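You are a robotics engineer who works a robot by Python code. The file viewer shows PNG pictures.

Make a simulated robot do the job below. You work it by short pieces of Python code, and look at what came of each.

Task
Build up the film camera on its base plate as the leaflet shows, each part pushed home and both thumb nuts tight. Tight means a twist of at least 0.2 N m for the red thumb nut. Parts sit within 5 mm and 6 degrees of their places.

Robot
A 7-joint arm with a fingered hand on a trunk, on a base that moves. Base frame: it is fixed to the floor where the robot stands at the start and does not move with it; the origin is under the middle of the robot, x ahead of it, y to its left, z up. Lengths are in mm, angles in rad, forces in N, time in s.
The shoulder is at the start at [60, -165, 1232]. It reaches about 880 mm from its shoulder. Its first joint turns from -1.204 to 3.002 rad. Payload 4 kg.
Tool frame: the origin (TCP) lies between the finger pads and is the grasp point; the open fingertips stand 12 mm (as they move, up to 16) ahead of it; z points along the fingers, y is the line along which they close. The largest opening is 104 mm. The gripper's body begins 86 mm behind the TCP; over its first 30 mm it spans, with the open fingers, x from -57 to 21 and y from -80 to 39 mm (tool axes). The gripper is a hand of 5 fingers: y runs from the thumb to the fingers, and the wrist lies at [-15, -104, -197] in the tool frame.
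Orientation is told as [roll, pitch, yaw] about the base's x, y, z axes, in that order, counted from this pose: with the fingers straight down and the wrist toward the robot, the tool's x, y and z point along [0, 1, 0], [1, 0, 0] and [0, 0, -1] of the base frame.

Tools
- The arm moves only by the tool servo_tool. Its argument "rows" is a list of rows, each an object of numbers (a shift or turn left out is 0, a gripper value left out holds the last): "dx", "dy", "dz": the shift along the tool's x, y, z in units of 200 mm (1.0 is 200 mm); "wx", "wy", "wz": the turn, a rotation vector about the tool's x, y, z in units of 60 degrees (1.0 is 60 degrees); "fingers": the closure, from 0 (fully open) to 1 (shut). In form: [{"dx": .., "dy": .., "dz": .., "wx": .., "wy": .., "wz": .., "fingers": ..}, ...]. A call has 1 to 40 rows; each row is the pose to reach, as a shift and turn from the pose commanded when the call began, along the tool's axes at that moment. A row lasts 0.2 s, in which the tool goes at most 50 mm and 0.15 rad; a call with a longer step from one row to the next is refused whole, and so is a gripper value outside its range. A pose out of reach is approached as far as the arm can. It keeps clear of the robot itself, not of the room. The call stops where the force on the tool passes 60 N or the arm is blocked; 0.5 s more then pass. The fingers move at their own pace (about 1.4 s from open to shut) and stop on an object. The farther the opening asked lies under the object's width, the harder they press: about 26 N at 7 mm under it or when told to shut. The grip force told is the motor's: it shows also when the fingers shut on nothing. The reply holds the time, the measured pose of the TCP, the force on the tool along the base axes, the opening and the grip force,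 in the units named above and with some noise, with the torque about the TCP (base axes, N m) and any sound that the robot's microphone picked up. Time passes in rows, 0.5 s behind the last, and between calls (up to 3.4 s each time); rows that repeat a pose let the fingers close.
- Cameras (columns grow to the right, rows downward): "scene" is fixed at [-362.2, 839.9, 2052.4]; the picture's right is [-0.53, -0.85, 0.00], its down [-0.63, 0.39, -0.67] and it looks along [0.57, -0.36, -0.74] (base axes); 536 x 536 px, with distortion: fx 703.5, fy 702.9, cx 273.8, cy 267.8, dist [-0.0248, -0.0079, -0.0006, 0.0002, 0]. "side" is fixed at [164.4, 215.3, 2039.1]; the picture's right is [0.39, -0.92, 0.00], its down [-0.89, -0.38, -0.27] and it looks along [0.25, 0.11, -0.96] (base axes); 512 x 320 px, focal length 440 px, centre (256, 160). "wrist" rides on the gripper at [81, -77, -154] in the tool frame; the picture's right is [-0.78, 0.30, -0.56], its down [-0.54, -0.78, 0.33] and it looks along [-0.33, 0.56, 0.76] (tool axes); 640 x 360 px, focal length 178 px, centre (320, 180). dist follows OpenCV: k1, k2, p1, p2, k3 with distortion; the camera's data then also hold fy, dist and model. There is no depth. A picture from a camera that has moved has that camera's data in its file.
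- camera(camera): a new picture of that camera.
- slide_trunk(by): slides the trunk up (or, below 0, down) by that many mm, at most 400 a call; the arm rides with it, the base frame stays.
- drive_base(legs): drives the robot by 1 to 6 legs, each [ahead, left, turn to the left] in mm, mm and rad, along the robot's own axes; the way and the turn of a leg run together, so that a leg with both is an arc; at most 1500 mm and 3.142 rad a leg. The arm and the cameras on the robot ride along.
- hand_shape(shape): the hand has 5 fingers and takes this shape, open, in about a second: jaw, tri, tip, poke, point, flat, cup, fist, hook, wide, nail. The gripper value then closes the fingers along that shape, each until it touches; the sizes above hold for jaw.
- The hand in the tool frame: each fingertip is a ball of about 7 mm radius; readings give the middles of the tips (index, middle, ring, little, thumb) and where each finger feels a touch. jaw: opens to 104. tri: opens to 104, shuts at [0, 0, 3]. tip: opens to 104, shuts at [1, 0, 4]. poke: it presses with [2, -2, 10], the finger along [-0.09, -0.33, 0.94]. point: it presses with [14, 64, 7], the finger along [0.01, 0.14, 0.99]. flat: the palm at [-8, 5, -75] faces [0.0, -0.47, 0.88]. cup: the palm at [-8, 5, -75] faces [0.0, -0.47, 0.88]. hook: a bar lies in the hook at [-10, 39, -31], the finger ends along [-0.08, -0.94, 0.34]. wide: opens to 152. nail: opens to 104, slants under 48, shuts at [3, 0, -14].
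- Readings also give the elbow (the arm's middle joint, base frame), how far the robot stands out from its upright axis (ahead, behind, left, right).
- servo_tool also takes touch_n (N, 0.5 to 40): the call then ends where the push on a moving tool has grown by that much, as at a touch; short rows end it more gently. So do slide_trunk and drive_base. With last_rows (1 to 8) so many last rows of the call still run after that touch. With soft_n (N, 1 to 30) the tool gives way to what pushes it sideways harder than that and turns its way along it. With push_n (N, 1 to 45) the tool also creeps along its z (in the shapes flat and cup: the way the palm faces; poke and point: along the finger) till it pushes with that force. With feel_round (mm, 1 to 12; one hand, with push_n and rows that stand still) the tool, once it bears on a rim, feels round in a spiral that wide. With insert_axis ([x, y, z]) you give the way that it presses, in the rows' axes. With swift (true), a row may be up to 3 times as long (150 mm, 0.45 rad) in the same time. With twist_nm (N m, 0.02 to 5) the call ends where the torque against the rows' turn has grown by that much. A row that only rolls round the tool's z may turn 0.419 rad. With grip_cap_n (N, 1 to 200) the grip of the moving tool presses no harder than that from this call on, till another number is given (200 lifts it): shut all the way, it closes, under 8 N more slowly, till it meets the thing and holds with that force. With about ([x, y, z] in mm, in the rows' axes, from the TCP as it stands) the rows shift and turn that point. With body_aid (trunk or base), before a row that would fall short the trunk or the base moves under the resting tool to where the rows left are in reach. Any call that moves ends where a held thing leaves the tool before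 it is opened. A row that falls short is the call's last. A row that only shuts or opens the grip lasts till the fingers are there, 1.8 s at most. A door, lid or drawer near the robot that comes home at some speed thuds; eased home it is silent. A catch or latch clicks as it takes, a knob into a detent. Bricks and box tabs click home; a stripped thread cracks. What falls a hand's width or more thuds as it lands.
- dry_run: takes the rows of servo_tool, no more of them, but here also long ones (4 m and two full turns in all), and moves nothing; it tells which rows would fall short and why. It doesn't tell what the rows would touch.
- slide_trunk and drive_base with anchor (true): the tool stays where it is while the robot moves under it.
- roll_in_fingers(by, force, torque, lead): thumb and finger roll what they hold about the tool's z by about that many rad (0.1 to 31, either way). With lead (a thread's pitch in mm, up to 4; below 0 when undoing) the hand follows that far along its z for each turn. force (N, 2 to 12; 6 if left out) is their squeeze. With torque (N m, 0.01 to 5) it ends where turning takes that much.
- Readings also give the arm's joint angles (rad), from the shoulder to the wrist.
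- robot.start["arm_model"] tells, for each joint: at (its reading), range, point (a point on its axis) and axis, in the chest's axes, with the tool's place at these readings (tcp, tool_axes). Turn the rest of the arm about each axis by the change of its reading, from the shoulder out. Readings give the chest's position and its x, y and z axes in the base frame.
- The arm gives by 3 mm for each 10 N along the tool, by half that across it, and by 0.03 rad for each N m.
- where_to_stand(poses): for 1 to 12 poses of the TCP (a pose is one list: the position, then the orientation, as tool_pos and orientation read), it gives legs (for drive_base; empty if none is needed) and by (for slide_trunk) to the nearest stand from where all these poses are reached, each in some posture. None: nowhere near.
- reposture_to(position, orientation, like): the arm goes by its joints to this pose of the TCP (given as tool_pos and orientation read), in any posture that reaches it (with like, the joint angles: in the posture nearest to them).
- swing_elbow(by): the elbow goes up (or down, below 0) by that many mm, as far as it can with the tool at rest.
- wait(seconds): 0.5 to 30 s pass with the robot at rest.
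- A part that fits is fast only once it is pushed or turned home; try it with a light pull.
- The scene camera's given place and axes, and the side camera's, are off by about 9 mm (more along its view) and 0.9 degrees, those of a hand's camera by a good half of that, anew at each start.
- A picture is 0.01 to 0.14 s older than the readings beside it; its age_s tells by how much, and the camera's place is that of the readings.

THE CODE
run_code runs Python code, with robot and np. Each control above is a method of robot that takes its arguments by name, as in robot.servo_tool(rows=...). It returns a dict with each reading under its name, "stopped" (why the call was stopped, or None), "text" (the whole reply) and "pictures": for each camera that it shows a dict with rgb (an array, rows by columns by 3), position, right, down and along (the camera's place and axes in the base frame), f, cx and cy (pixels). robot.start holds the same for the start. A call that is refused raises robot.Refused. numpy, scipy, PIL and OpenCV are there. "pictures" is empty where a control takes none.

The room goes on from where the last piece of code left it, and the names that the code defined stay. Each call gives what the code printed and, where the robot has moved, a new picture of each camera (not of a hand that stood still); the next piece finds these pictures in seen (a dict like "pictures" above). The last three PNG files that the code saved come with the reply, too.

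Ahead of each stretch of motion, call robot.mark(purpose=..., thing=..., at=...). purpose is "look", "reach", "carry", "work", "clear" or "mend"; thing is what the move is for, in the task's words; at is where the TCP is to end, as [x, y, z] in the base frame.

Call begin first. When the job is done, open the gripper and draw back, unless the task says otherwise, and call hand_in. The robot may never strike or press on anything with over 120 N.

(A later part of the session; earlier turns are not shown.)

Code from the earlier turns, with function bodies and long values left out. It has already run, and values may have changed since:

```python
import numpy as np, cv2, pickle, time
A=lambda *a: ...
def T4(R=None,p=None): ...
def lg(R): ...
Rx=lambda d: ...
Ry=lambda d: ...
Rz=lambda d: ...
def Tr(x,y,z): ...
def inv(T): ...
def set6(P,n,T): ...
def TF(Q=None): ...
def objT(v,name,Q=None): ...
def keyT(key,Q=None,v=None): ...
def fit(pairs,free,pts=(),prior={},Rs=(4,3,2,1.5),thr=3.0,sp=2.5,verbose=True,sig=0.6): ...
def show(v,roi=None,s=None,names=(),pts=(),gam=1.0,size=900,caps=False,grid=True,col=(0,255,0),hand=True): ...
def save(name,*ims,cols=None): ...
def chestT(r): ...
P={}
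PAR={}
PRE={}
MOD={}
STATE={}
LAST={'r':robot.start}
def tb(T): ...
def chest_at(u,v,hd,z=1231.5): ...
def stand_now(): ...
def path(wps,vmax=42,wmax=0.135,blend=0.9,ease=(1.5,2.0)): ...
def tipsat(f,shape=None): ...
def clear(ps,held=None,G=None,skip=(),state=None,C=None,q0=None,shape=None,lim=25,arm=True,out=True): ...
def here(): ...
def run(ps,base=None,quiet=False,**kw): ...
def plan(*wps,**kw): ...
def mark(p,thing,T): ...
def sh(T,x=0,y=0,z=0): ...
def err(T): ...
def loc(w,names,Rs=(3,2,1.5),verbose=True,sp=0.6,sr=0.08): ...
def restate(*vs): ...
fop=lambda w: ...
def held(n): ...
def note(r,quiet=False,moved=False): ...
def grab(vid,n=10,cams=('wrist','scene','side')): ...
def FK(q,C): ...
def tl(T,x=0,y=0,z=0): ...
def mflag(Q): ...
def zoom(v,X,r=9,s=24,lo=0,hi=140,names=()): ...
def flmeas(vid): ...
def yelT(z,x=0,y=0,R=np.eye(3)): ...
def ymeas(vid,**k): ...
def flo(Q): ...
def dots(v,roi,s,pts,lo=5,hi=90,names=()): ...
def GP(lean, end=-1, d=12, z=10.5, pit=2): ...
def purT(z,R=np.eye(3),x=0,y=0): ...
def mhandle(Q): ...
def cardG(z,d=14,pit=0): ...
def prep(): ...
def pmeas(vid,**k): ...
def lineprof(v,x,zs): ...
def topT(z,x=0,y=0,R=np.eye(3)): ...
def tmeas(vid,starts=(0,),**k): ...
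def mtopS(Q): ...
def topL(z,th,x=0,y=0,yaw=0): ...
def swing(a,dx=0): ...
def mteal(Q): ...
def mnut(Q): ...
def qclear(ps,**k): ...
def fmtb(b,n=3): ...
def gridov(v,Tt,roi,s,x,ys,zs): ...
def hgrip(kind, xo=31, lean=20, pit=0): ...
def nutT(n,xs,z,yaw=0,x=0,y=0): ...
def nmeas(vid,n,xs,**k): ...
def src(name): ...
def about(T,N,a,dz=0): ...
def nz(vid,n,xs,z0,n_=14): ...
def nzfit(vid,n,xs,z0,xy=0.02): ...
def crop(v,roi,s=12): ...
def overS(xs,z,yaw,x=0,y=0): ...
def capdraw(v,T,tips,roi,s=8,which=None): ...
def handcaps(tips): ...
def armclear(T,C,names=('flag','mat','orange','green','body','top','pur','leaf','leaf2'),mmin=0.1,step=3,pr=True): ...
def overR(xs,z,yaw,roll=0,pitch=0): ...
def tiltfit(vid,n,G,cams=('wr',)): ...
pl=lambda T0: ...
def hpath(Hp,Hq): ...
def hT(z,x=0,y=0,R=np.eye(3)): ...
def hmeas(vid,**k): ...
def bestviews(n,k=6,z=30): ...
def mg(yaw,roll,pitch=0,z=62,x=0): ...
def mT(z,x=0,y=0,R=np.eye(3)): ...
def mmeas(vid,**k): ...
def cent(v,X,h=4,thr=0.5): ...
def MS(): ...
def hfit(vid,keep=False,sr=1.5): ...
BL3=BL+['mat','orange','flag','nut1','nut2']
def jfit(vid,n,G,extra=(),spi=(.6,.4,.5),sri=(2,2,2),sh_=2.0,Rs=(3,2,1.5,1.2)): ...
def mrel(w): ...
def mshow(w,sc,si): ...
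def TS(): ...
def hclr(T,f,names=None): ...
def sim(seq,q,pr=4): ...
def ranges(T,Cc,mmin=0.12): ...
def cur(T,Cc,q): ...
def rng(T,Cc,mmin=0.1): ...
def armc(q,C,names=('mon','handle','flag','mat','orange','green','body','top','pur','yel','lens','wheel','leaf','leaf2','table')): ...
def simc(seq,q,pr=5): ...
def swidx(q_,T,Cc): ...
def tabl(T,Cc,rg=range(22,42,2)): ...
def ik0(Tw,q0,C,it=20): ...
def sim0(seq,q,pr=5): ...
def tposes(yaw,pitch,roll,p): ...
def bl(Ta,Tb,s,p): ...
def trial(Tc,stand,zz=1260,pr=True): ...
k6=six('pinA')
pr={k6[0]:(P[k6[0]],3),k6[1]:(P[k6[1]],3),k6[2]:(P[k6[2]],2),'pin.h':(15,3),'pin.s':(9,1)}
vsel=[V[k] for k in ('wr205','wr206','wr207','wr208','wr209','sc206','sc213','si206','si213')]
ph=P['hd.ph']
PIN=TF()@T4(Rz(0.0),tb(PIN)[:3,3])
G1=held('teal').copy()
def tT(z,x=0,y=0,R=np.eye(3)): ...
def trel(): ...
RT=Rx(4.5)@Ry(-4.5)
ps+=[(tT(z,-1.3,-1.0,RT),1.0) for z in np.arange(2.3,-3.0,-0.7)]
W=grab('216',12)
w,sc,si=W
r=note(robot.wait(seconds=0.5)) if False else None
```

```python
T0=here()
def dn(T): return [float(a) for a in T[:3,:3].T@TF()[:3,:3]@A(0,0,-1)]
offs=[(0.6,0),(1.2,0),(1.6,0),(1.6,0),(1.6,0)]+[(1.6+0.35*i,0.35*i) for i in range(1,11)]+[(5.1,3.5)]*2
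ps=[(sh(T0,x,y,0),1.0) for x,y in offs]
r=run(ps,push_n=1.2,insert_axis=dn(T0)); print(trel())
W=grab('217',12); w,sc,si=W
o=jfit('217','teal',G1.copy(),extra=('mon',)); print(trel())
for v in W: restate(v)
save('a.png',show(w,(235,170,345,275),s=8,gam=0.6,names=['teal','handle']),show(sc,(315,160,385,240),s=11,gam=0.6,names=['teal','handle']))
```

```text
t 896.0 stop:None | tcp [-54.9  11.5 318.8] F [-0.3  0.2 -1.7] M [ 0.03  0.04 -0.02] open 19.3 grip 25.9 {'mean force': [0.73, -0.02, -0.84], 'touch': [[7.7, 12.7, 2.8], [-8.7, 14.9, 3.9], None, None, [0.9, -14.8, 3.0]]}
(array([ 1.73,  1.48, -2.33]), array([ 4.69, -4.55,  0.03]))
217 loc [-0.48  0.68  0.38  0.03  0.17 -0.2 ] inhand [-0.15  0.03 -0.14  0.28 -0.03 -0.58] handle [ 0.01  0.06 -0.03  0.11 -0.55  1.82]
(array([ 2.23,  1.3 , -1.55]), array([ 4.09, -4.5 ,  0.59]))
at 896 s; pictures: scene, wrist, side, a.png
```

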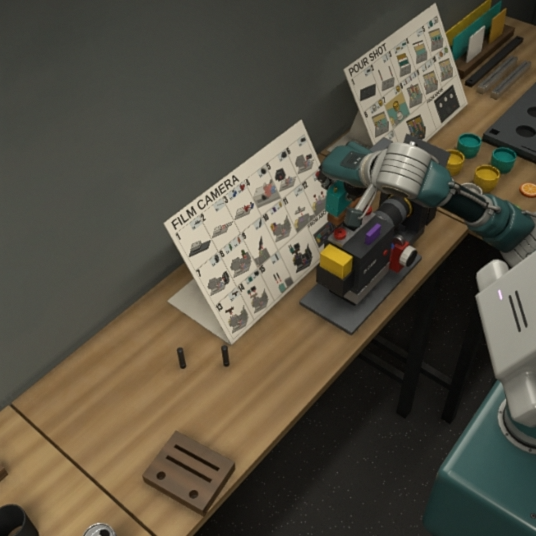

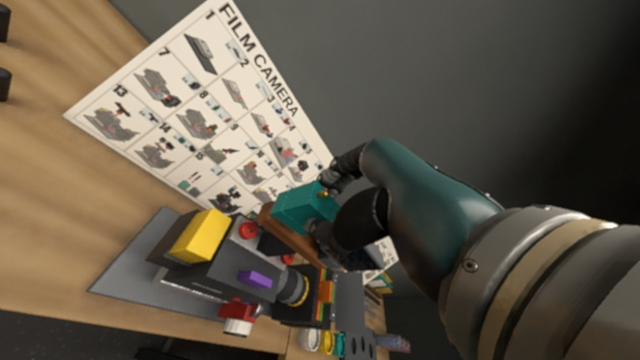

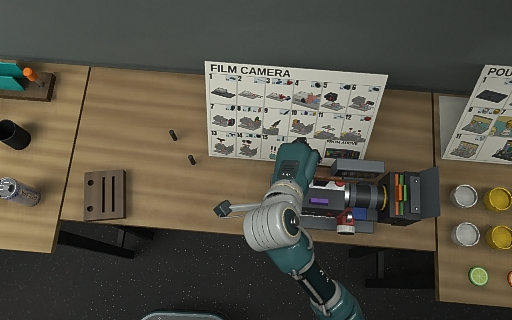

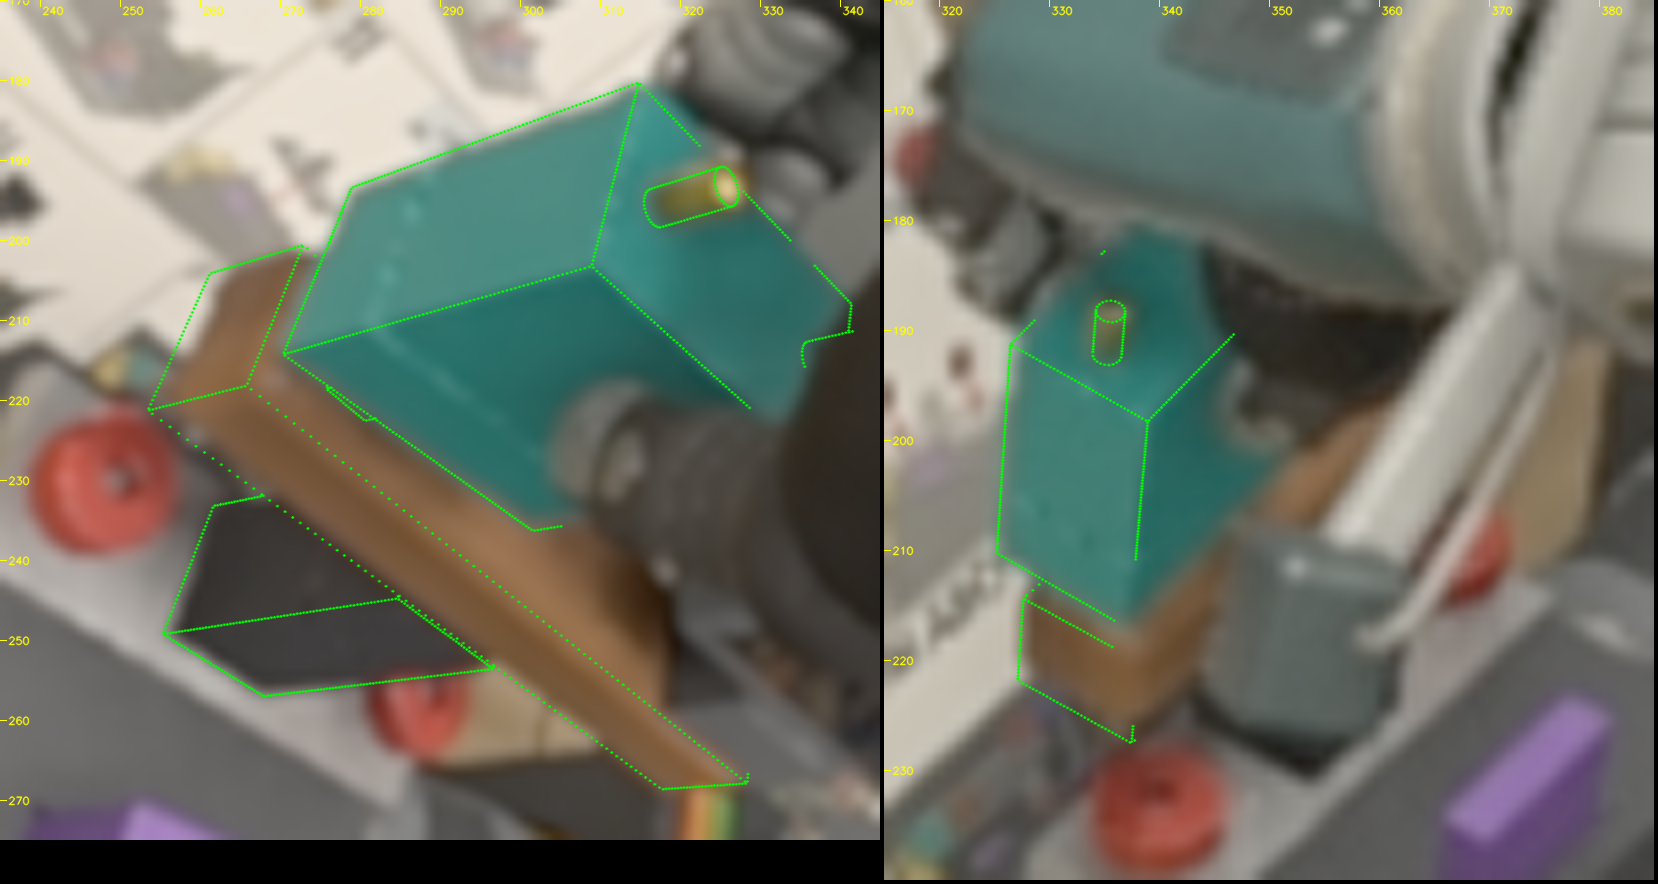

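```python
G1=held('teal').copy()
def RR(s): return Rx(4.3*s)@Ry(-4.5*s)@Rz(0.3)
seq=[(-2.0,2.0,1.2,0.85),(-2.6,1.7,1.1,0.65),(-3.3,1.4,1.0,0.45),(-4.2,1.1,0.9,0.25),(-5.2,0.8,0.7,0.1),(-6.5,0.6,0.5,0),(-8,0.4,0.4,0),(-9.5,0.3,0.3,0),(-11,0.2,0.2,0),(-12.2,0.1,0.1,0),(-13.2,0,0,0),(-14.2,0,0,0),(-15.2,0,0,0),(-16.2,0,0,0),(-17.2,0,0,0),(-18.2,0,0,0),(-19.2,0,0,0)]
ps=[(tT(z,x,y,RR(s)),1.0) for z,x,y,s in seq]
r=run(ps,touch_n=4); print(trel())
W=grab('218',12); w,sc,si=W
o=jfit('218','teal',G1.copy(),extra=('mon',)); print(trel())
for v in W: restate(v)
save('a.png',show(w,(235,170,345,275),s=8,gam=0.6,names=['teal','handle']),show(sc,(315,160,385,240),s=11,gam=0.6,names=['teal','handle']))
```

```text
t 899.7 stop:stopped in row 16: the force on the tool changed by as much as was asked; the commanded pose now lies on the row's line, as far along as the tool got | tcp [-53.8  14.7 306.3] F [-1.1 -0.3  0.4] M [-0.03 -0.01 -0.01] open 19.6 grip 26.1 {'touch': [[7.8, 13.2, 3.6], [-8.9, 14.7, 2.4], None, None, [0.6, -15.2, 2.6]], 'stopped in row 16': "the force on the tool changed by as much as was asked; the commanded pose now lies on the row's line, as far along as the tool got"}
(array([ -0.37,   1.36, -15.04]), array([0.14, 0.02, 0.17]))
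218 loc [-0.88  0.42  0.83 -0.11  0.12 -0.18] inhand [-0.62  0.25  0.06 -0.83  0.09  1.39] handle [ 0.12  0.1  -0.03  0.42 -0.12  1.37]
(array([  0.6 ,   2.41, -15.21]), array([ 1.47,  0.27, -0.87]))
at 900 s; pictures: scene, wrist, side, a.png
```

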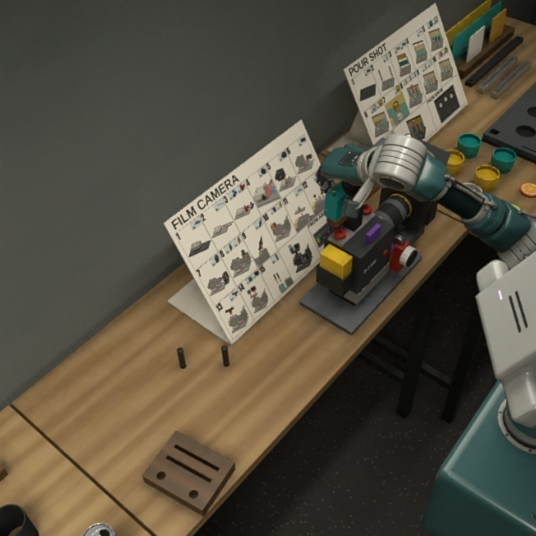

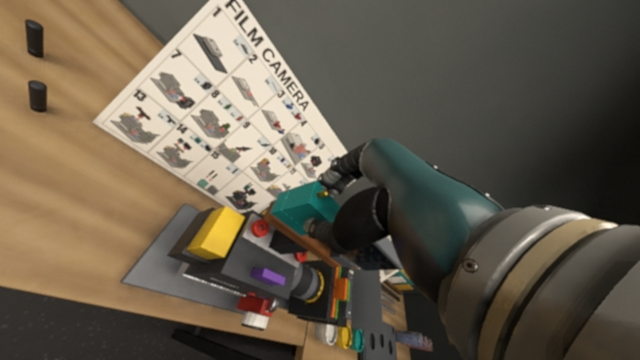

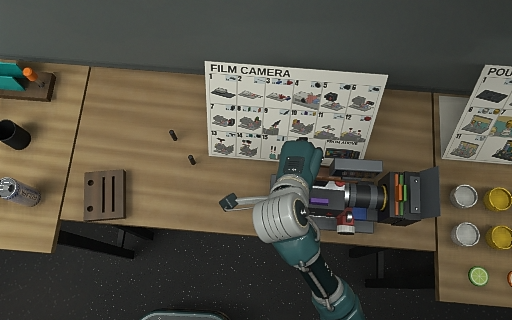

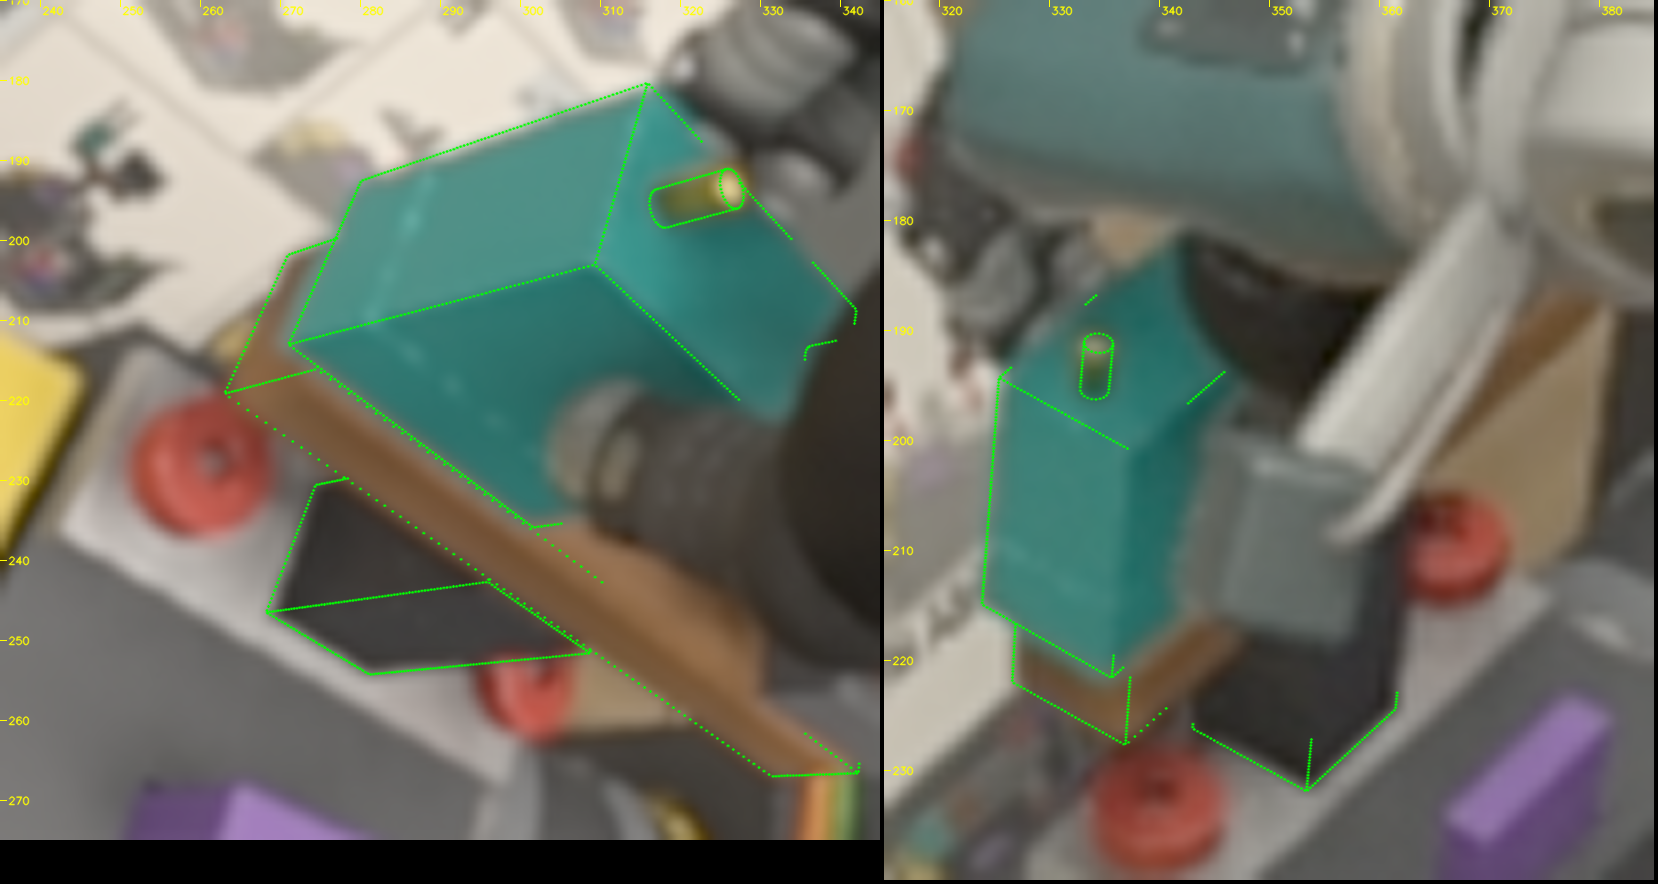

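```python
mark('work','teal receiver',here())
T0=here()
ps=[(sh(T0,0,-0.1*min(i,8),-1.0*i),1.0) for i in range(1,11)]
r=run(ps,touch_n=12); print(trel(), r.get('sound'))
W=grab('219',12); w,sc,si=W
o=jfit('219','teal',held('teal').copy(),extra=('mon',)); print(trel())
for v in W: restate(v)
save('a.png',show(w,(235,170,345,275),s=8,gam=0.6),show(sc,(315,130,395,240),s=8,gam=0.6,names=['teal','handle','mon']))
```

```text
t 902.2 stop:stopped in row 10: the force on the tool changed by as much as was asked; the commanded pose now lies on the row's line, as far along as the tool got | tcp [-53.1  12.6 305.2] F [-0.9  1.1  2.8] M [-0.02 -0.    0.02] open 20.0 grip 26.2 {'touch': [[7.0, 13.3, 2.7], [-8.6, 14.3, 3.3], None, None, [-0.7, -13.5, 3.0]], 'stopped in row 10': "the force on the tool changed by as much as was asked; the commanded pose now lies on the row's line, as far along as the tool got"}
(array([  0.7 ,   0.86, -15.97]), array([ 1.93,  0.42, -0.98])) None
219 loc [-0.27  0.31  0.4  -0.01  0.15 -0.22] inhand [-0.46  0.32 -0.22  0.24 -0.15 -1.28] handle [-0.09  0.32  0.06  0.11  0.94  2.36]
(array([  0.59,   0.44, -15.39]), array([1.22, 0.1 , 0.14]))
at 902 s; pictures: scene, wrist, side, a.png
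```

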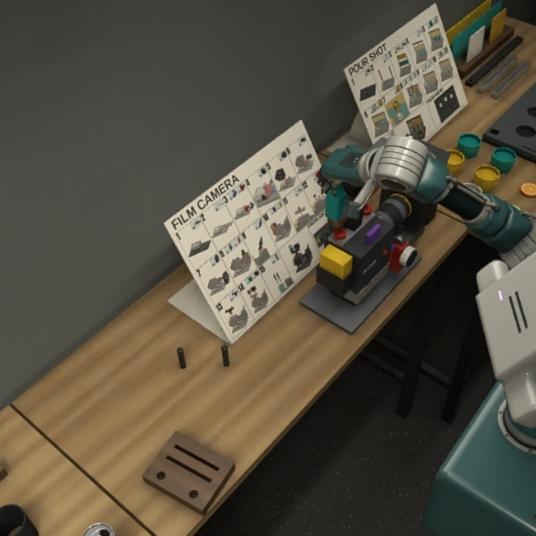

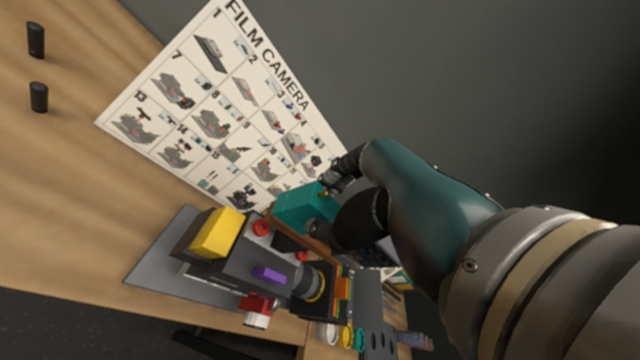

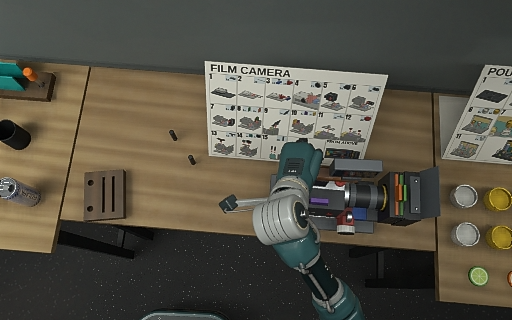

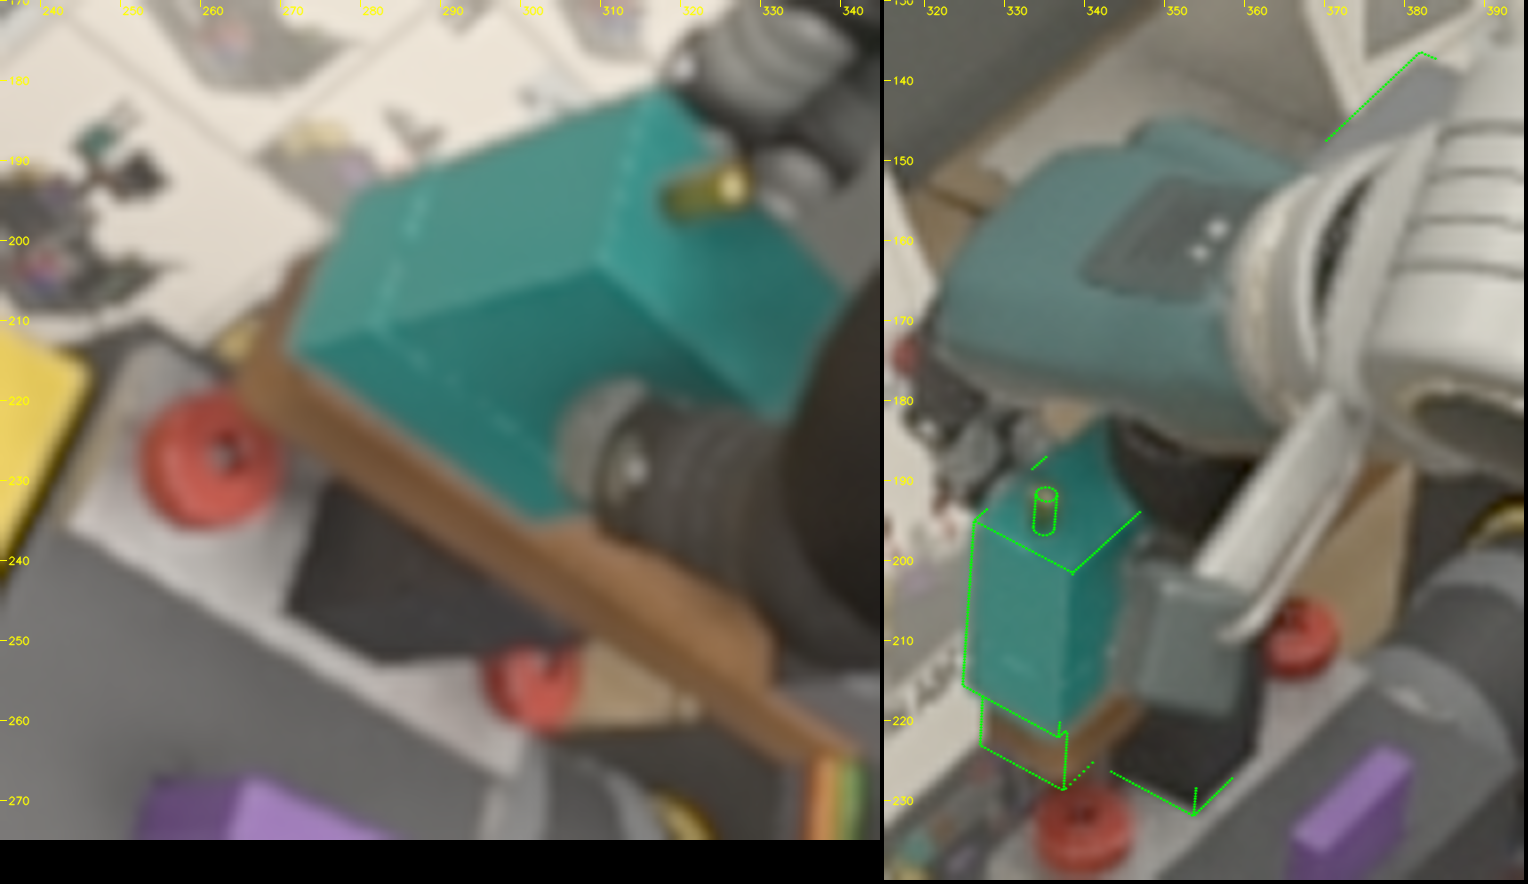

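```python
save('a.png',show(w,(15,10,65,125),s=7,gam=0.5),show(w,(15,10,65,125),s=7,gam=0.5,names=['ant1','ant2']),show(sc,(165,335,245,380),s=10,gam=0.6,names=['ant1','ant2']))
print(MOD['ant1'](P),MOD['teal'](P))
u0,v0,h0,z0=stand_now(); print(u0,v0,h0,z0)
for pitch in (0,8):
  for zz in (1260,1340,1400):
    Cc=chest_at(u0,v0,92,zz)
    for yaw in (-40,-20,0,20,40,60):
        print(pitch,zz,'%4d'%yaw,rng(tposes(yaw,pitch,0,(-54,14,375)),Cc)[:42])
```

```text
[('cyl', array([[ 1.  ,  0.  ,  0.  ,  0.  ],
       [ 0.  ,  1.  ,  0.  ,  0.  ],
       [ 0.  ,  0.  ,  1.  , 28.06],
       [ 0.  ,  0.  ,  0.  ,  1.  ]]), array([ 6.07,  6.07, 28.06]), '')] [('box', array([[ 1.  ,  0.  ,  0.  ,  0.  ],
       [ 0.  ,  1.  ,  0.  ,  0.  ],
       [ 0.  ,  0.  ,  1.  , 26.41],
       [ 0.  ,  0.  ,  0.  ,  1.  ]]), array([26.  , 14.  , 26.41]), ''), ('cyl', array([[  1.  ,   0.  ,   0.  , -17.96],
       [  0.  ,   1.  ,   0.  ,   0.  ],
       [  0.  ,   0.  ,   1.  ,  58.04],
       [  0.  ,   0.  ,   0.  ,   1.  ]]), array([2.4 , 2.4 , 5.22]), 's'), ('cyl', array([[ 1.  ,  0.  ,  0.  , 17.96],
       [ 0.  ,  1.  ,  0.  ,  0.  ],
       [ 0.  ,  0.  ,  1.  , 58.04],
       [ 0.  ,  0.  ,  0.  ,  1.  ]]), array([2.4 , 2.4 , 5.22]), 's')]
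-386.20556997407465 -540.530425285043 91.79286342574441 1260.0
0 1260  -40 ........12234443221..................11...
0 1260  -20 ........12334555543221.................1..
0 1260    0 .......11234456466543221..................
0 1260   20 .......122344564666543321.................
0 1260   40 .......122344554765543221.................
0 1260   60 .......12233443554433211..................
0 1340  -40 .......1223443543221................11....
0 1340  -20 .......12334544655432211..............1...
0 1340    0 ......11234456456665433211................
0 1340   20 ......122345564587765433211...............
0 1340   40 ......12234554368766543221................
0 1340   60 .....11223444347665443221.................
0 1400  -40 .......123343354432211............111.....
0 1400  -20 ......12234542566554332211.........1111...
0 1400    0 ......1234455446666654432211...........11.
0 1400   20 .....11234555437777765433211..............
0 1400   40 .....1223455424898765543221...............
0 1400   60 .....122344323677665443211................
8 1260  -40 ........12334543221.................11....
8 1260  -20 ........123445555543221...............1...
8 1260    0 .......1123455666665443211................
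8 1260   20 .......12234556658766543221...............
8 1260   40 ......112334545467765443221...............
8 1260   60 ......1123344535655443221.................
8 1340  -40 .......12234435432211.............121.....
8 1340  -20 .......123455535555433211...........111...
8 1340    0 ......1123455554555555433211............1.
8 1340   20 ......1233456763777766543321..............
8 1340   40 .....11234455545888765543211..............
8 1340   60 .....122344543467665543221................
8 1400  -40 .......1234424544322111.......1112211.....
8 1400  -20 ......12334553455555443322111111111211....
8 1400    0 ......1234555525555555544322111.......11..
8 1400   20 .....1233456653666666665433211............
8 1400   40 ....1123345653388888765443211.............
8 1400   60 ....11233443236887665443221...............
at 902 s; pictures: a.png
```

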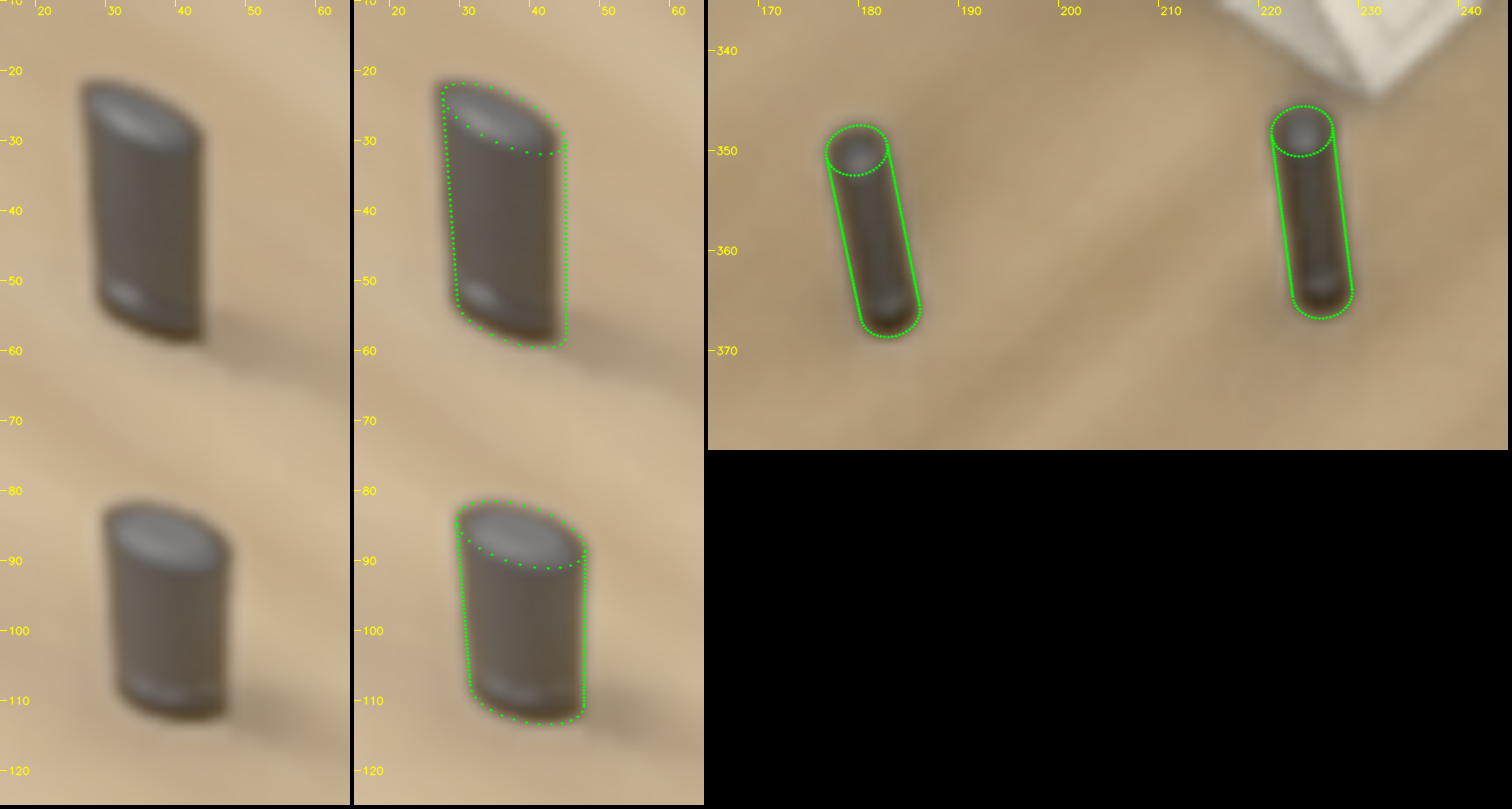

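```python
C4=chestT(LAST['r']); qn=np.array(LAST['r']['joint angles'])
A1=tb(objT(STATE,'ant1'))[:3,3]; A2=tb(objT(STATE,'ant2'))[:3,3]; print(A1,A2)
for a in (A1,A2):
    for yaw in (0,20,40,60):
        T=tposes(yaw,0,0,(a[0],a[1],46)); b=clear([(T,fop(36))],shape='tri',arm=False,out=False,lim=50,skip=['ant1' if a is A1 else 'ant2'])
        print(yaw,rng(T,C4)[:42],', '.join('%s %.0f(%s)'%(n,d,g) for n,(d,g,i) in sorted(b.items(),key=lambda a:a[1][0])))
for f in (0.6,0.7,0.8,0.9,0.95,1.0): print(f,np.round(tipsat(f,'tri'),1)[[0,1,4]].tolist())
```

```text
[-384.03  149.66    0.  ] [-325.64   83.76    0.  ]
0 .......12335677777754233454433211......... table 34(mid), leaf 44(palm)
20 .......112356777777543334554432211........ table 34(mid), ant2 42(thumb), leaf 49(palm)
40 .......1134566666666532334444332211....... table 34(mid), ant2 38(thumb), leaf 49(palm)
60 .......12344444444444443222233322211...... table 34(mid), leaf 40(palm), ant2 41(thumb)
0 ........12345689886566665555431........... leaf 25(mid), table 34(mid), stand 42(mid), ant1 44(idx)
20 ........1234568998667877766554311......... leaf 34(lit), table 34(mid), ant1 38(idx), stand 49(mid)
40 ........123457899866778776655433211....... leaf 28(lit), ant1 31(mid), table 34(mid)
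60 ........1234678998755667665544432211...... ant1 30(mid), leaf 32(lit), table 34(mid)
0.6 [[7.9, 27.0, 3.8], [-9.3, 28.0, 4.1], [0.0, -28.2, 2.4]]
0.7 [[7.9, 22.0, 3.9], [-9.3, 22.7, 4.1], [0.0, -23.2, 2.6]]
0.8 [[7.9, 17.0, 3.9], [-9.3, 17.5, 4.0], [0.0, -18.1, 2.7]]
0.9 [[7.9, 12.0, 4.0], [-9.3, 12.2, 4.0], [0.0, -13.1, 2.9]]
0.95 [[7.9, 9.5, 4.0], [-9.3, 9.6, 4.0], [0.0, -10.5, 2.9]]
1.0 [[7.9, 7.0, 4.0], [-9.3, 7.0, 4.0], [0.0, -8.0, 3.0]]
at 902 s; pictures: none, as the robot has not moved
```

```python
Tl_=here()@held('teal'); Th=objT(STATE,'handle'); rel_=inv(Th)@Tl_; print(np.round(rel_,2))
set6(P,'tealF',rel_); PAR['tealF']='@handle'; PRE.pop('tealF',None); STATE['teal']='tealF'
print(np.round(tb(objT(STATE,'teal')),2))
T0=here(); f36=fop(36)
def aG(a,yaw,z=42): return tl(tposes(yaw,0,0,(a[0],a[1],z)),0.7,-1.0,0)
Tg2=aG(A2,20)
psR=path([(sh(T0,0,0,1),fop(40)),(sh(T0,-4,1,42),fop(40),20),(bl(T0,Tg2,0.5,(-190,35,340)),fop(40)),(sh(Tg2,0,-5,170),f36),(sh(Tg2,0,0,42),f36,35)])
clear(psR,shape='tri',lim=50,arm=False)
AN=('mon','handle','flag','mat','teal','body','top','pur','yel','lens','wheel','leaf','leaf2','table','base','rack')
armc.__defaults__=(AN,)
qa=sim0([(T,C4) for T,f in psR]+[(Tg2,C4)],qn,4)
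Tf=tposes(20,0,0,(-35,14,317+42+24))
psC=path([(Tg2,1),(sh(Tg2,0,-3,150),1),(bl(Tg2,Tf,0.5,(-230,40,385)),1),(sh(Tf,-25,0,14),1),(Tf,1,20),(sh(Tf,0,0,-24),1)])
qb=sim0([(T,C4) for T,f in psC],qa,4)
```

```text
[[-1.    0.   -0.02 52.51]
 [-0.   -1.    0.01 -0.47]
 [-0.02  0.01  1.   78.93]
 [ 0.    0.    0.    1.  ]]
[[  1.    -0.     0.   -52.8 ]
 [  0.     1.    -0.02  14.51]
 [ -0.     0.02   1.   263.75]
 [  0.     0.     0.     1.  ]]
clear(16): teal 4(idx@0), ant2 23(idx@15), handle 28(thumb@0), mon 38(lit@0), leaf 46(mid@15)
   0 el [  60. -324.  286.] idx 21 clr 158 teal [ 0.81  1.03 -0.3   2.03  0.73 -1.67  0.36] m 0.34 e 0.000
   4 el [  12. -253.  294.] idx 22 clr 146 teal [ 1.05  0.82 -0.42  1.95  0.77 -1.84  0.37] m 0.17 e 0.000
   8 el [ -57. -215.  256.] idx 23 clr 101 teal [ 1.01  0.57 -0.56  1.83  0.75 -1.73  0.41] m 0.28 e 0.000
   12 el [ -88. -231.  205.] idx 23 clr 103 yel [ 0.85  0.47 -0.65  1.68  0.66 -1.47  0.37] m 0.54 e 0.000
   16 el [ -91. -263.  168.] idx 22 clr 87 yel [ 0.69  0.46 -0.71  1.57  0.56 -1.23  0.34] m 0.78 e 0.000
 worst (87, 'yel', 16)
   0 el [ -90. -259.  172.] idx 22 clr 88 yel [ 0.71  0.46 -0.7   1.59  0.58 -1.26  0.34] m 0.75 e 0.000
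   4 el [ -83. -215.  231.] idx 23 clr 96 teal [ 0.95  0.49 -0.61  1.72  0.74 -1.6   0.37] m 0.41 e 0.000
   8 el [ -52. -197.  305.] idx 23 clr 110 teal [ 1.19  0.58 -0.46  1.73  0.96 -1.87  0.31] m 0.14 e 0.000
   12 el [  15. -243.  327.] idx 24 clr 146 mon [ 1.19  0.82 -0.27  1.64  1.12 -1.92  0.07] m 0.09 e 0.000
   16 el [  43. -283.  310.] idx 24 clr 148 mon [ 1.04  0.94 -0.17  1.59  1.17 -1.83 -0.08] m 0.17 e 0.000
 worst (88, 'yel', 0)
at 902 s; pictures: none, as the robot has not moved
```

```python
for dz in (60,90):
    print('dz',dz); C5=chest_at(u0,v0,h0,z0+dz); T1=sh(T0,0,0,dz)
    Tg1=aG(A1,20)
    psR=path([(T1,fop(40)),(bl(T0,Tg2,0.5,(-200,35,345)),fop(40)),(sh(Tg2,0,-5,170),f36),(sh(Tg2,0,0,42),f36,35)])
    qa=sim0([(T,C5) for T,f in psR]+[(Tg2,C5)],qn,40)
    Tf=tposes(25,0,0,(-35,14,317+42+24))
    psC=path([(Tg2,1),(sh(Tg2,0,-3,150),1),(bl(Tg2,Tf,0.5,(-230,40,375)),1),(sh(Tf,-25,0,14),1),(Tf,1,20),(sh(Tf,0,0,-24),1)])
    qb=sim0([(T,C5) for T,f in psC],qa,4)
    psD=path([(sh(Tf,0,0,-24),1),(sh(Tf,-5,0,10),1),(bl(Tg1,Tf,0.5,(-230,60,375)),1),(sh(Tg1,0,-5,170),1),(Tg1,1)])
    qc=sim0([(T,C5) for T,f in psD],qb,40)
    psE=path([(Tg1,1),(sh(Tg1,0,-5,170),1),(bl(Tg1,Tf,0.5,(-250,60,375)),1),(sh(Tf,-60,0,14),1),(sh(Tf,-36,0,0),1),(sh(Tf,-36,0,-24),1)])
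    qd=sim0([(T,C5) for T,f in psE],qc,4)
```

```text
dz 60
   0 el [  57. -321.  342.] idx 21 clr 187 mon [ 0.8   1.01 -0.32  2.03  0.72 -1.66  0.38] m 0.34 e 0.000
   14 el [ -99. -277.  212.] idx 22 clr 99 yel [ 0.63  0.43 -0.73  1.46  0.52 -1.08  0.31] m 0.83 e 0.000
 worst (99, 'yel', 14)
   0 el [ -97. -274.  215.] idx 22 clr 101 yel [ 0.64  0.44 -0.72  1.49  0.53 -1.12  0.32] m 0.84 e 0.000
   4 el [ -78. -238.  264.] idx 23 clr 104 teal [ 0.83  0.5  -0.63  1.71  0.68 -1.47  0.35] m 0.54 e 0.000
   8 el [ -35. -225.  327.] idx 23 clr 129 teal [ 1.02  0.64 -0.46  1.8   0.95 -1.73  0.28] m 0.27 e 0.000
   12 el [  32. -276.  354.] idx 23 clr 164 mon [ 0.99  0.89 -0.25  1.7   1.19 -1.77 -0.  ] m 0.24 e 0.000
   16 el [  55. -314.  346.] idx 23 clr 161 mon [ 0.84  0.99 -0.14  1.63  1.25 -1.68 -0.17] m 0.33 e 0.000
 worst (101, 'yel', 0)
   0 el [  52. -308.  349.] idx 23 clr 165 mon [ 0.87  0.98 -0.16  1.63  1.24 -1.7  -0.15] m 0.31 e 0.000
   16 el [-171. -220.  240.] idx 23 clr 121 yel [ 0.82  0.22 -0.8   1.08  0.52 -0.99  0.27] m 0.62 e 0.000
 worst (100, 'teal', 8)
   0 el [-168. -219.  243.] idx 23 clr 121 yel [ 0.83  0.23 -0.8   1.12  0.52 -1.02  0.28] m 0.63 e 0.000
   4 el [-145. -192.  288.] idx 23 clr 115 teal [ 0.98  0.3  -0.73  1.38  0.62 -1.38  0.32] m 0.63 e 0.000
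   8 el [ -75. -200.  325.] idx 23 clr 108 teal [ 1.06  0.51 -0.57  1.66  0.84 -1.66  0.29] m 0.35 e 0.000
   12 el [   3. -246.  350.] idx 23 clr 152 mon [ 1.04  0.77 -0.34  1.74  1.1  -1.78  0.12] m 0.23 e 0.000
   16 el [  46. -304.  341.] idx 23 clr 158 mon [ 0.85  0.95 -0.18  1.71  1.22 -1.69 -0.08] m 0.32 e 0.000
 worst (103, 'teal', 7)
dz 90
   0 el [  57. -322.  371.] idx 21 clr 203 mon [ 0.79  1.01 -0.31  2.03  0.72 -1.66  0.38] m 0.35 e 0.000
   14 el [-105. -282.  235.] idx 22 clr 104 yel [ 0.6   0.41 -0.74  1.4   0.5  -1.01  0.3 ] m 0.81 e 0.000
 worst (104, 'yel', 14)
   0 el [-102. -280.  238.] idx 22 clr 107 yel [ 0.61  0.42 -0.73  1.43  0.51 -1.04  0.31] m 0.82 e 0.000
   4 el [ -77. -248.  282.] idx 23 clr 109 teal [ 0.78  0.5  -0.65  1.69  0.65 -1.41  0.34] m 0.60 e 0.000
   8 el [ -29. -238.  342.] idx 23 clr 139 teal [ 0.95  0.66 -0.47  1.82  0.93 -1.67  0.28] m 0.34 e 0.000
   12 el [  38. -292.  372.] idx 23 clr 175 mon [ 0.9   0.92 -0.25  1.73  1.19 -1.69 -0.  ] m 0.32 e 0.000
   16 el [  60. -330.  367.] idx 22 clr 168 mon [ 0.74  1.01 -0.14  1.65  1.26 -1.6  -0.18] m 0.41 e 0.000
 worst (107, 'yel', 0)
   0 el [  57. -324.  369.] idx 22 clr 172 mon [ 0.77  1.   -0.15  1.66  1.25 -1.62 -0.16] m 0.39 e 0.000
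   16 el [-179. -224.  264.] idx 23 clr 121 leaf [ 0.8   0.2  -0.81  1.    0.51 -0.91  0.25] m 0.60 e 0.000
 worst (107, 'teal', 9)
   0 el [-175. -223.  266.] idx 23 clr 128 leaf [ 0.81  0.21 -0.8   1.04  0.51 -0.95  0.26] m 0.61 e 0.000
   4 el [-145. -200.  306.] idx 23 clr 119 teal [ 0.94  0.3  -0.74  1.36  0.6  -1.32  0.32] m 0.69 e 0.000
   8 el [ -71. -211.  340.] idx 23 clr 117 teal [ 1.    0.52 -0.58  1.68  0.82 -1.6   0.29] m 0.40 e 0.000
   12 el [  10. -260.  365.] idx 23 clr 162 mon [ 0.96  0.8  -0.35  1.77  1.09 -1.71  0.12] m 0.30 e 0.000
   16 el [  52. -320.  361.] idx 22 clr 165 mon [ 0.76  0.97 -0.18  1.73  1.22 -1.61 -0.08] m 0.40 e 0.000
 worst (109, 'teal', 6)
at 902 s; pictures: none, as the robot has not moved
```

```python
mark('clear','teal receiver',sh(T0,0,0,60))
T0=here()
r=run([(sh(T0,0,0,0.5),0.85),(sh(T0,0,0,1.0),0.72),(sh(T0,0,0,1.2),fop(42)),(sh(T0,0,0,1.4),fop(42))])
print(r.get('touch'))
if not r.get('touch') or not any(t is not None for t in r['touch']):
    r=note(robot.slide_trunk(by=60))
W=grab('220',12); w,sc,si=W
loc(w,['leaf','table']+list(BL3),sp=1.0,sr=0.2)
save('a.png',show(w,(205,170,345,290),s=6,gam=0.6),show(w,(205,170,345,290),s=6,gam=0.6,names=['teal','handle']))
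save('b.png',show(sc,(310,130,400,240),s=8,gam=0.6),show(sc,(310,130,400,240),s=8,gam=0.6,names=['teal','handle','mon']))
```

```text
t 904.4 stop:None | tcp [-54.1  11.5 304.8] F [-0.2 -0.9  0.2] M [ 0.03  0.01 -0.02] open 42.7 grip 0.1 
None
t 905.6 stop:None | tcp [-54.2  11.7 364.2] F [-0.8 -0.5  0.7] M [-0.02  0.02 -0.01] open 42.7 grip 0.0 
loc [-1.12  1.06  0.48  0.02  0.16 -0.23]
at 906 s; pictures: scene, wrist, side, a.png, b.png
```

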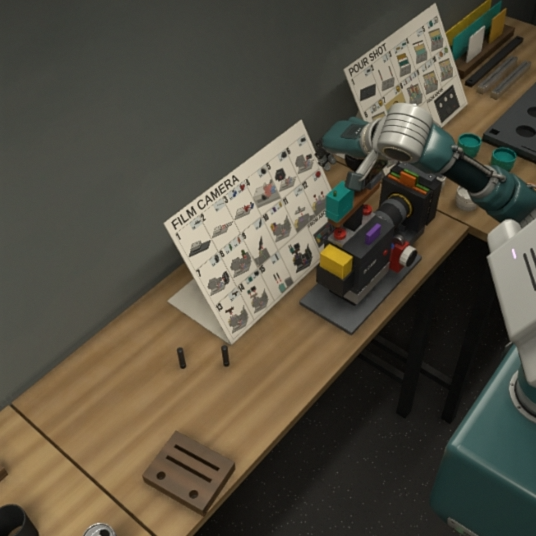

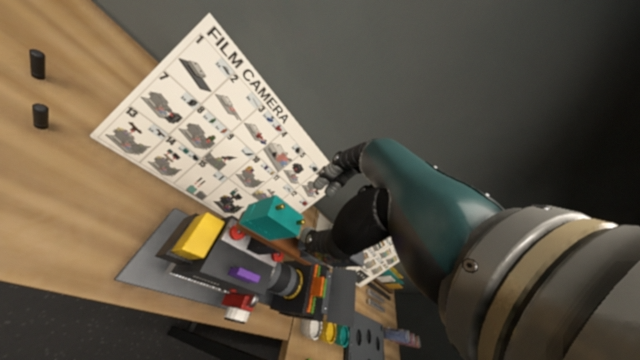

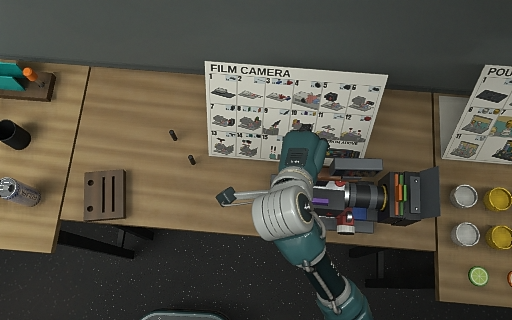

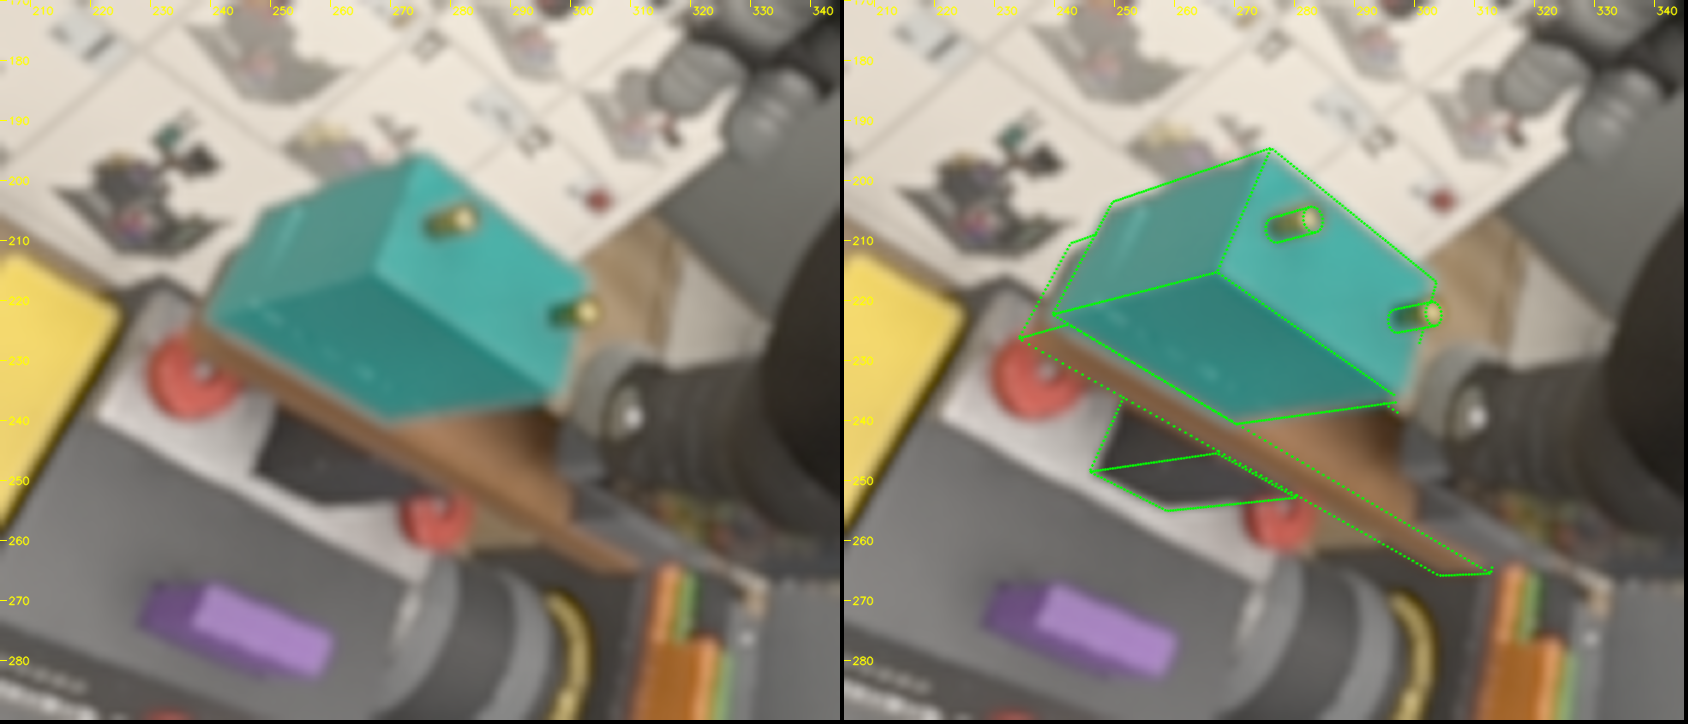

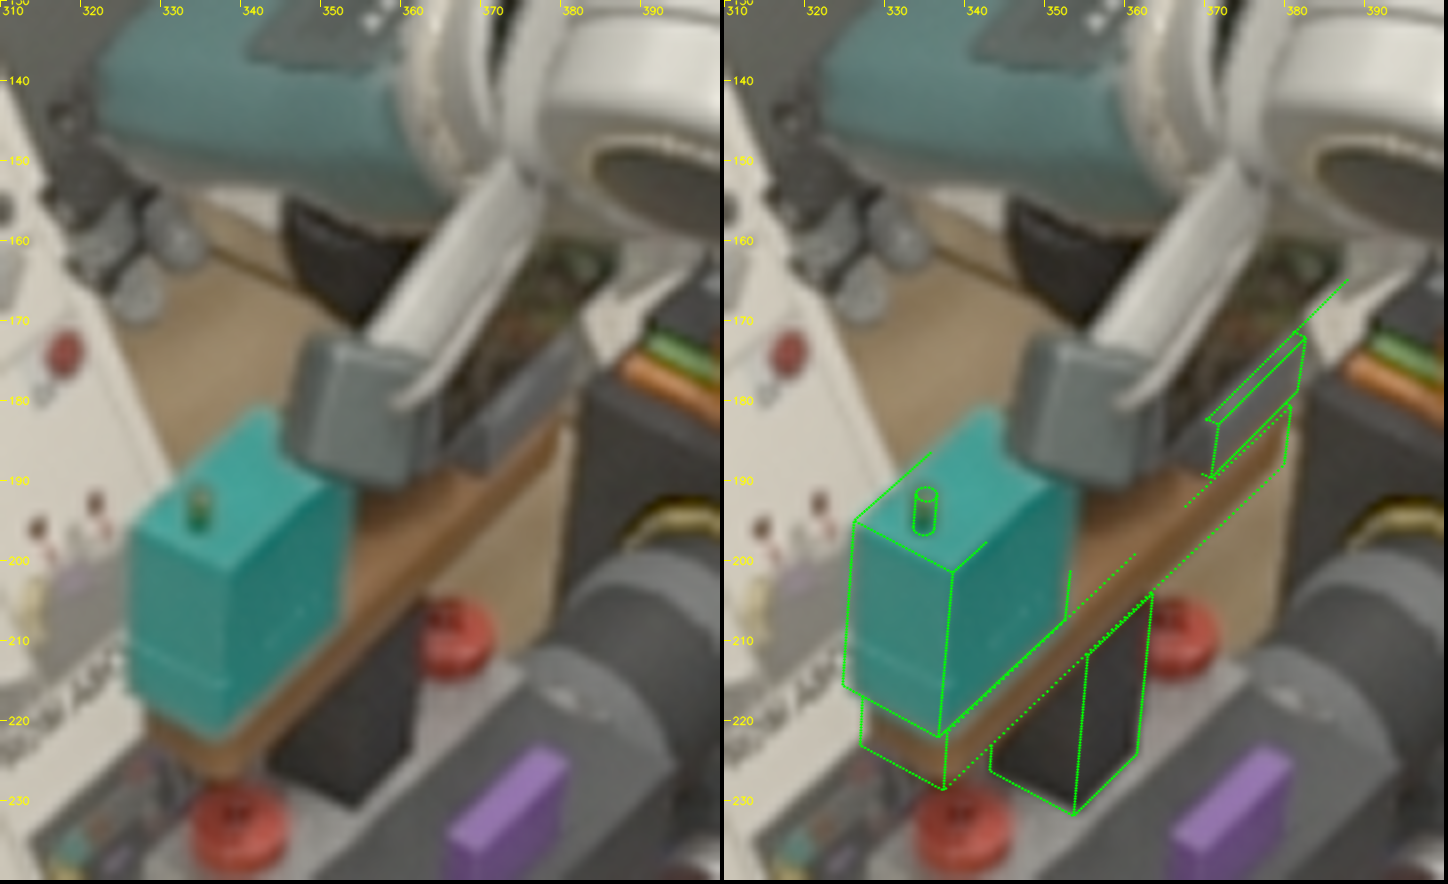

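```python
mark('reach','antenna',Tg2)
T1=here(); C5=chestT(LAST['r']); qn=np.array(LAST['r']['joint angles'])
psR=path([(T1,fop(42)),(bl(T1,Tg2,0.5,(-205,35,335)),fop(38)),(sh(Tg2,0,-5,170),f36),(sh(Tg2,0,0,40),f36,35)])
clear(psR,shape='tri',lim=50,arm=False)
qa=sim0([(T,C5) for T,f in psR],qn,40)
r=run(psR)
W=grab('221',12); w,sc,si=W
loc(w,['leaf','table','ant1','ant2','base'],sp=1.2,sr=0.2); err(psR[-1][0])
save('a.png',show(w,(200,130,400,290),s=5,gam=0.6,names=['ant1','ant2']))
print(r['fingertips'])
```

```text
clear(14): ant2 21(idx@13), teal 30(thumb@0), leaf 46(mid@13)
   0 el [  56. -318.  340.] idx 21 clr 185 mon [ 0.82  1.   -0.33  2.03  0.72 -1.68  0.37] m 0.33 e 0.000
   13 el [ -93. -267.  220.] idx 22 clr 105 yel [ 0.67  0.45 -0.71  1.54  0.55 -1.19  0.33] m 0.82 e 0.000
 worst (105, 'yel', 13)
t 909.5 stop:None | tcp [-322.9   81.    83.2] F [ 0.5  0.9 -0.7] M [ 0.03  0.   -0.01] open 36.6 grip 0.1 
loc [ 1.63  1.47 -0.47  0.03 -0.17 -0.12]
err tool axes [-0.53 -1.17 -1.77] [-0.15  0.15  0.06]
[[9.4, 25.0, 4.8], [-7.8, 24.8, 4.1], [-24.7, -6.5, -56.1], [-37.1, -8.2, -61.9], [-0.6, -25.8, 2.9]]
at 909 s; pictures: scene, wrist, side, a.png
```

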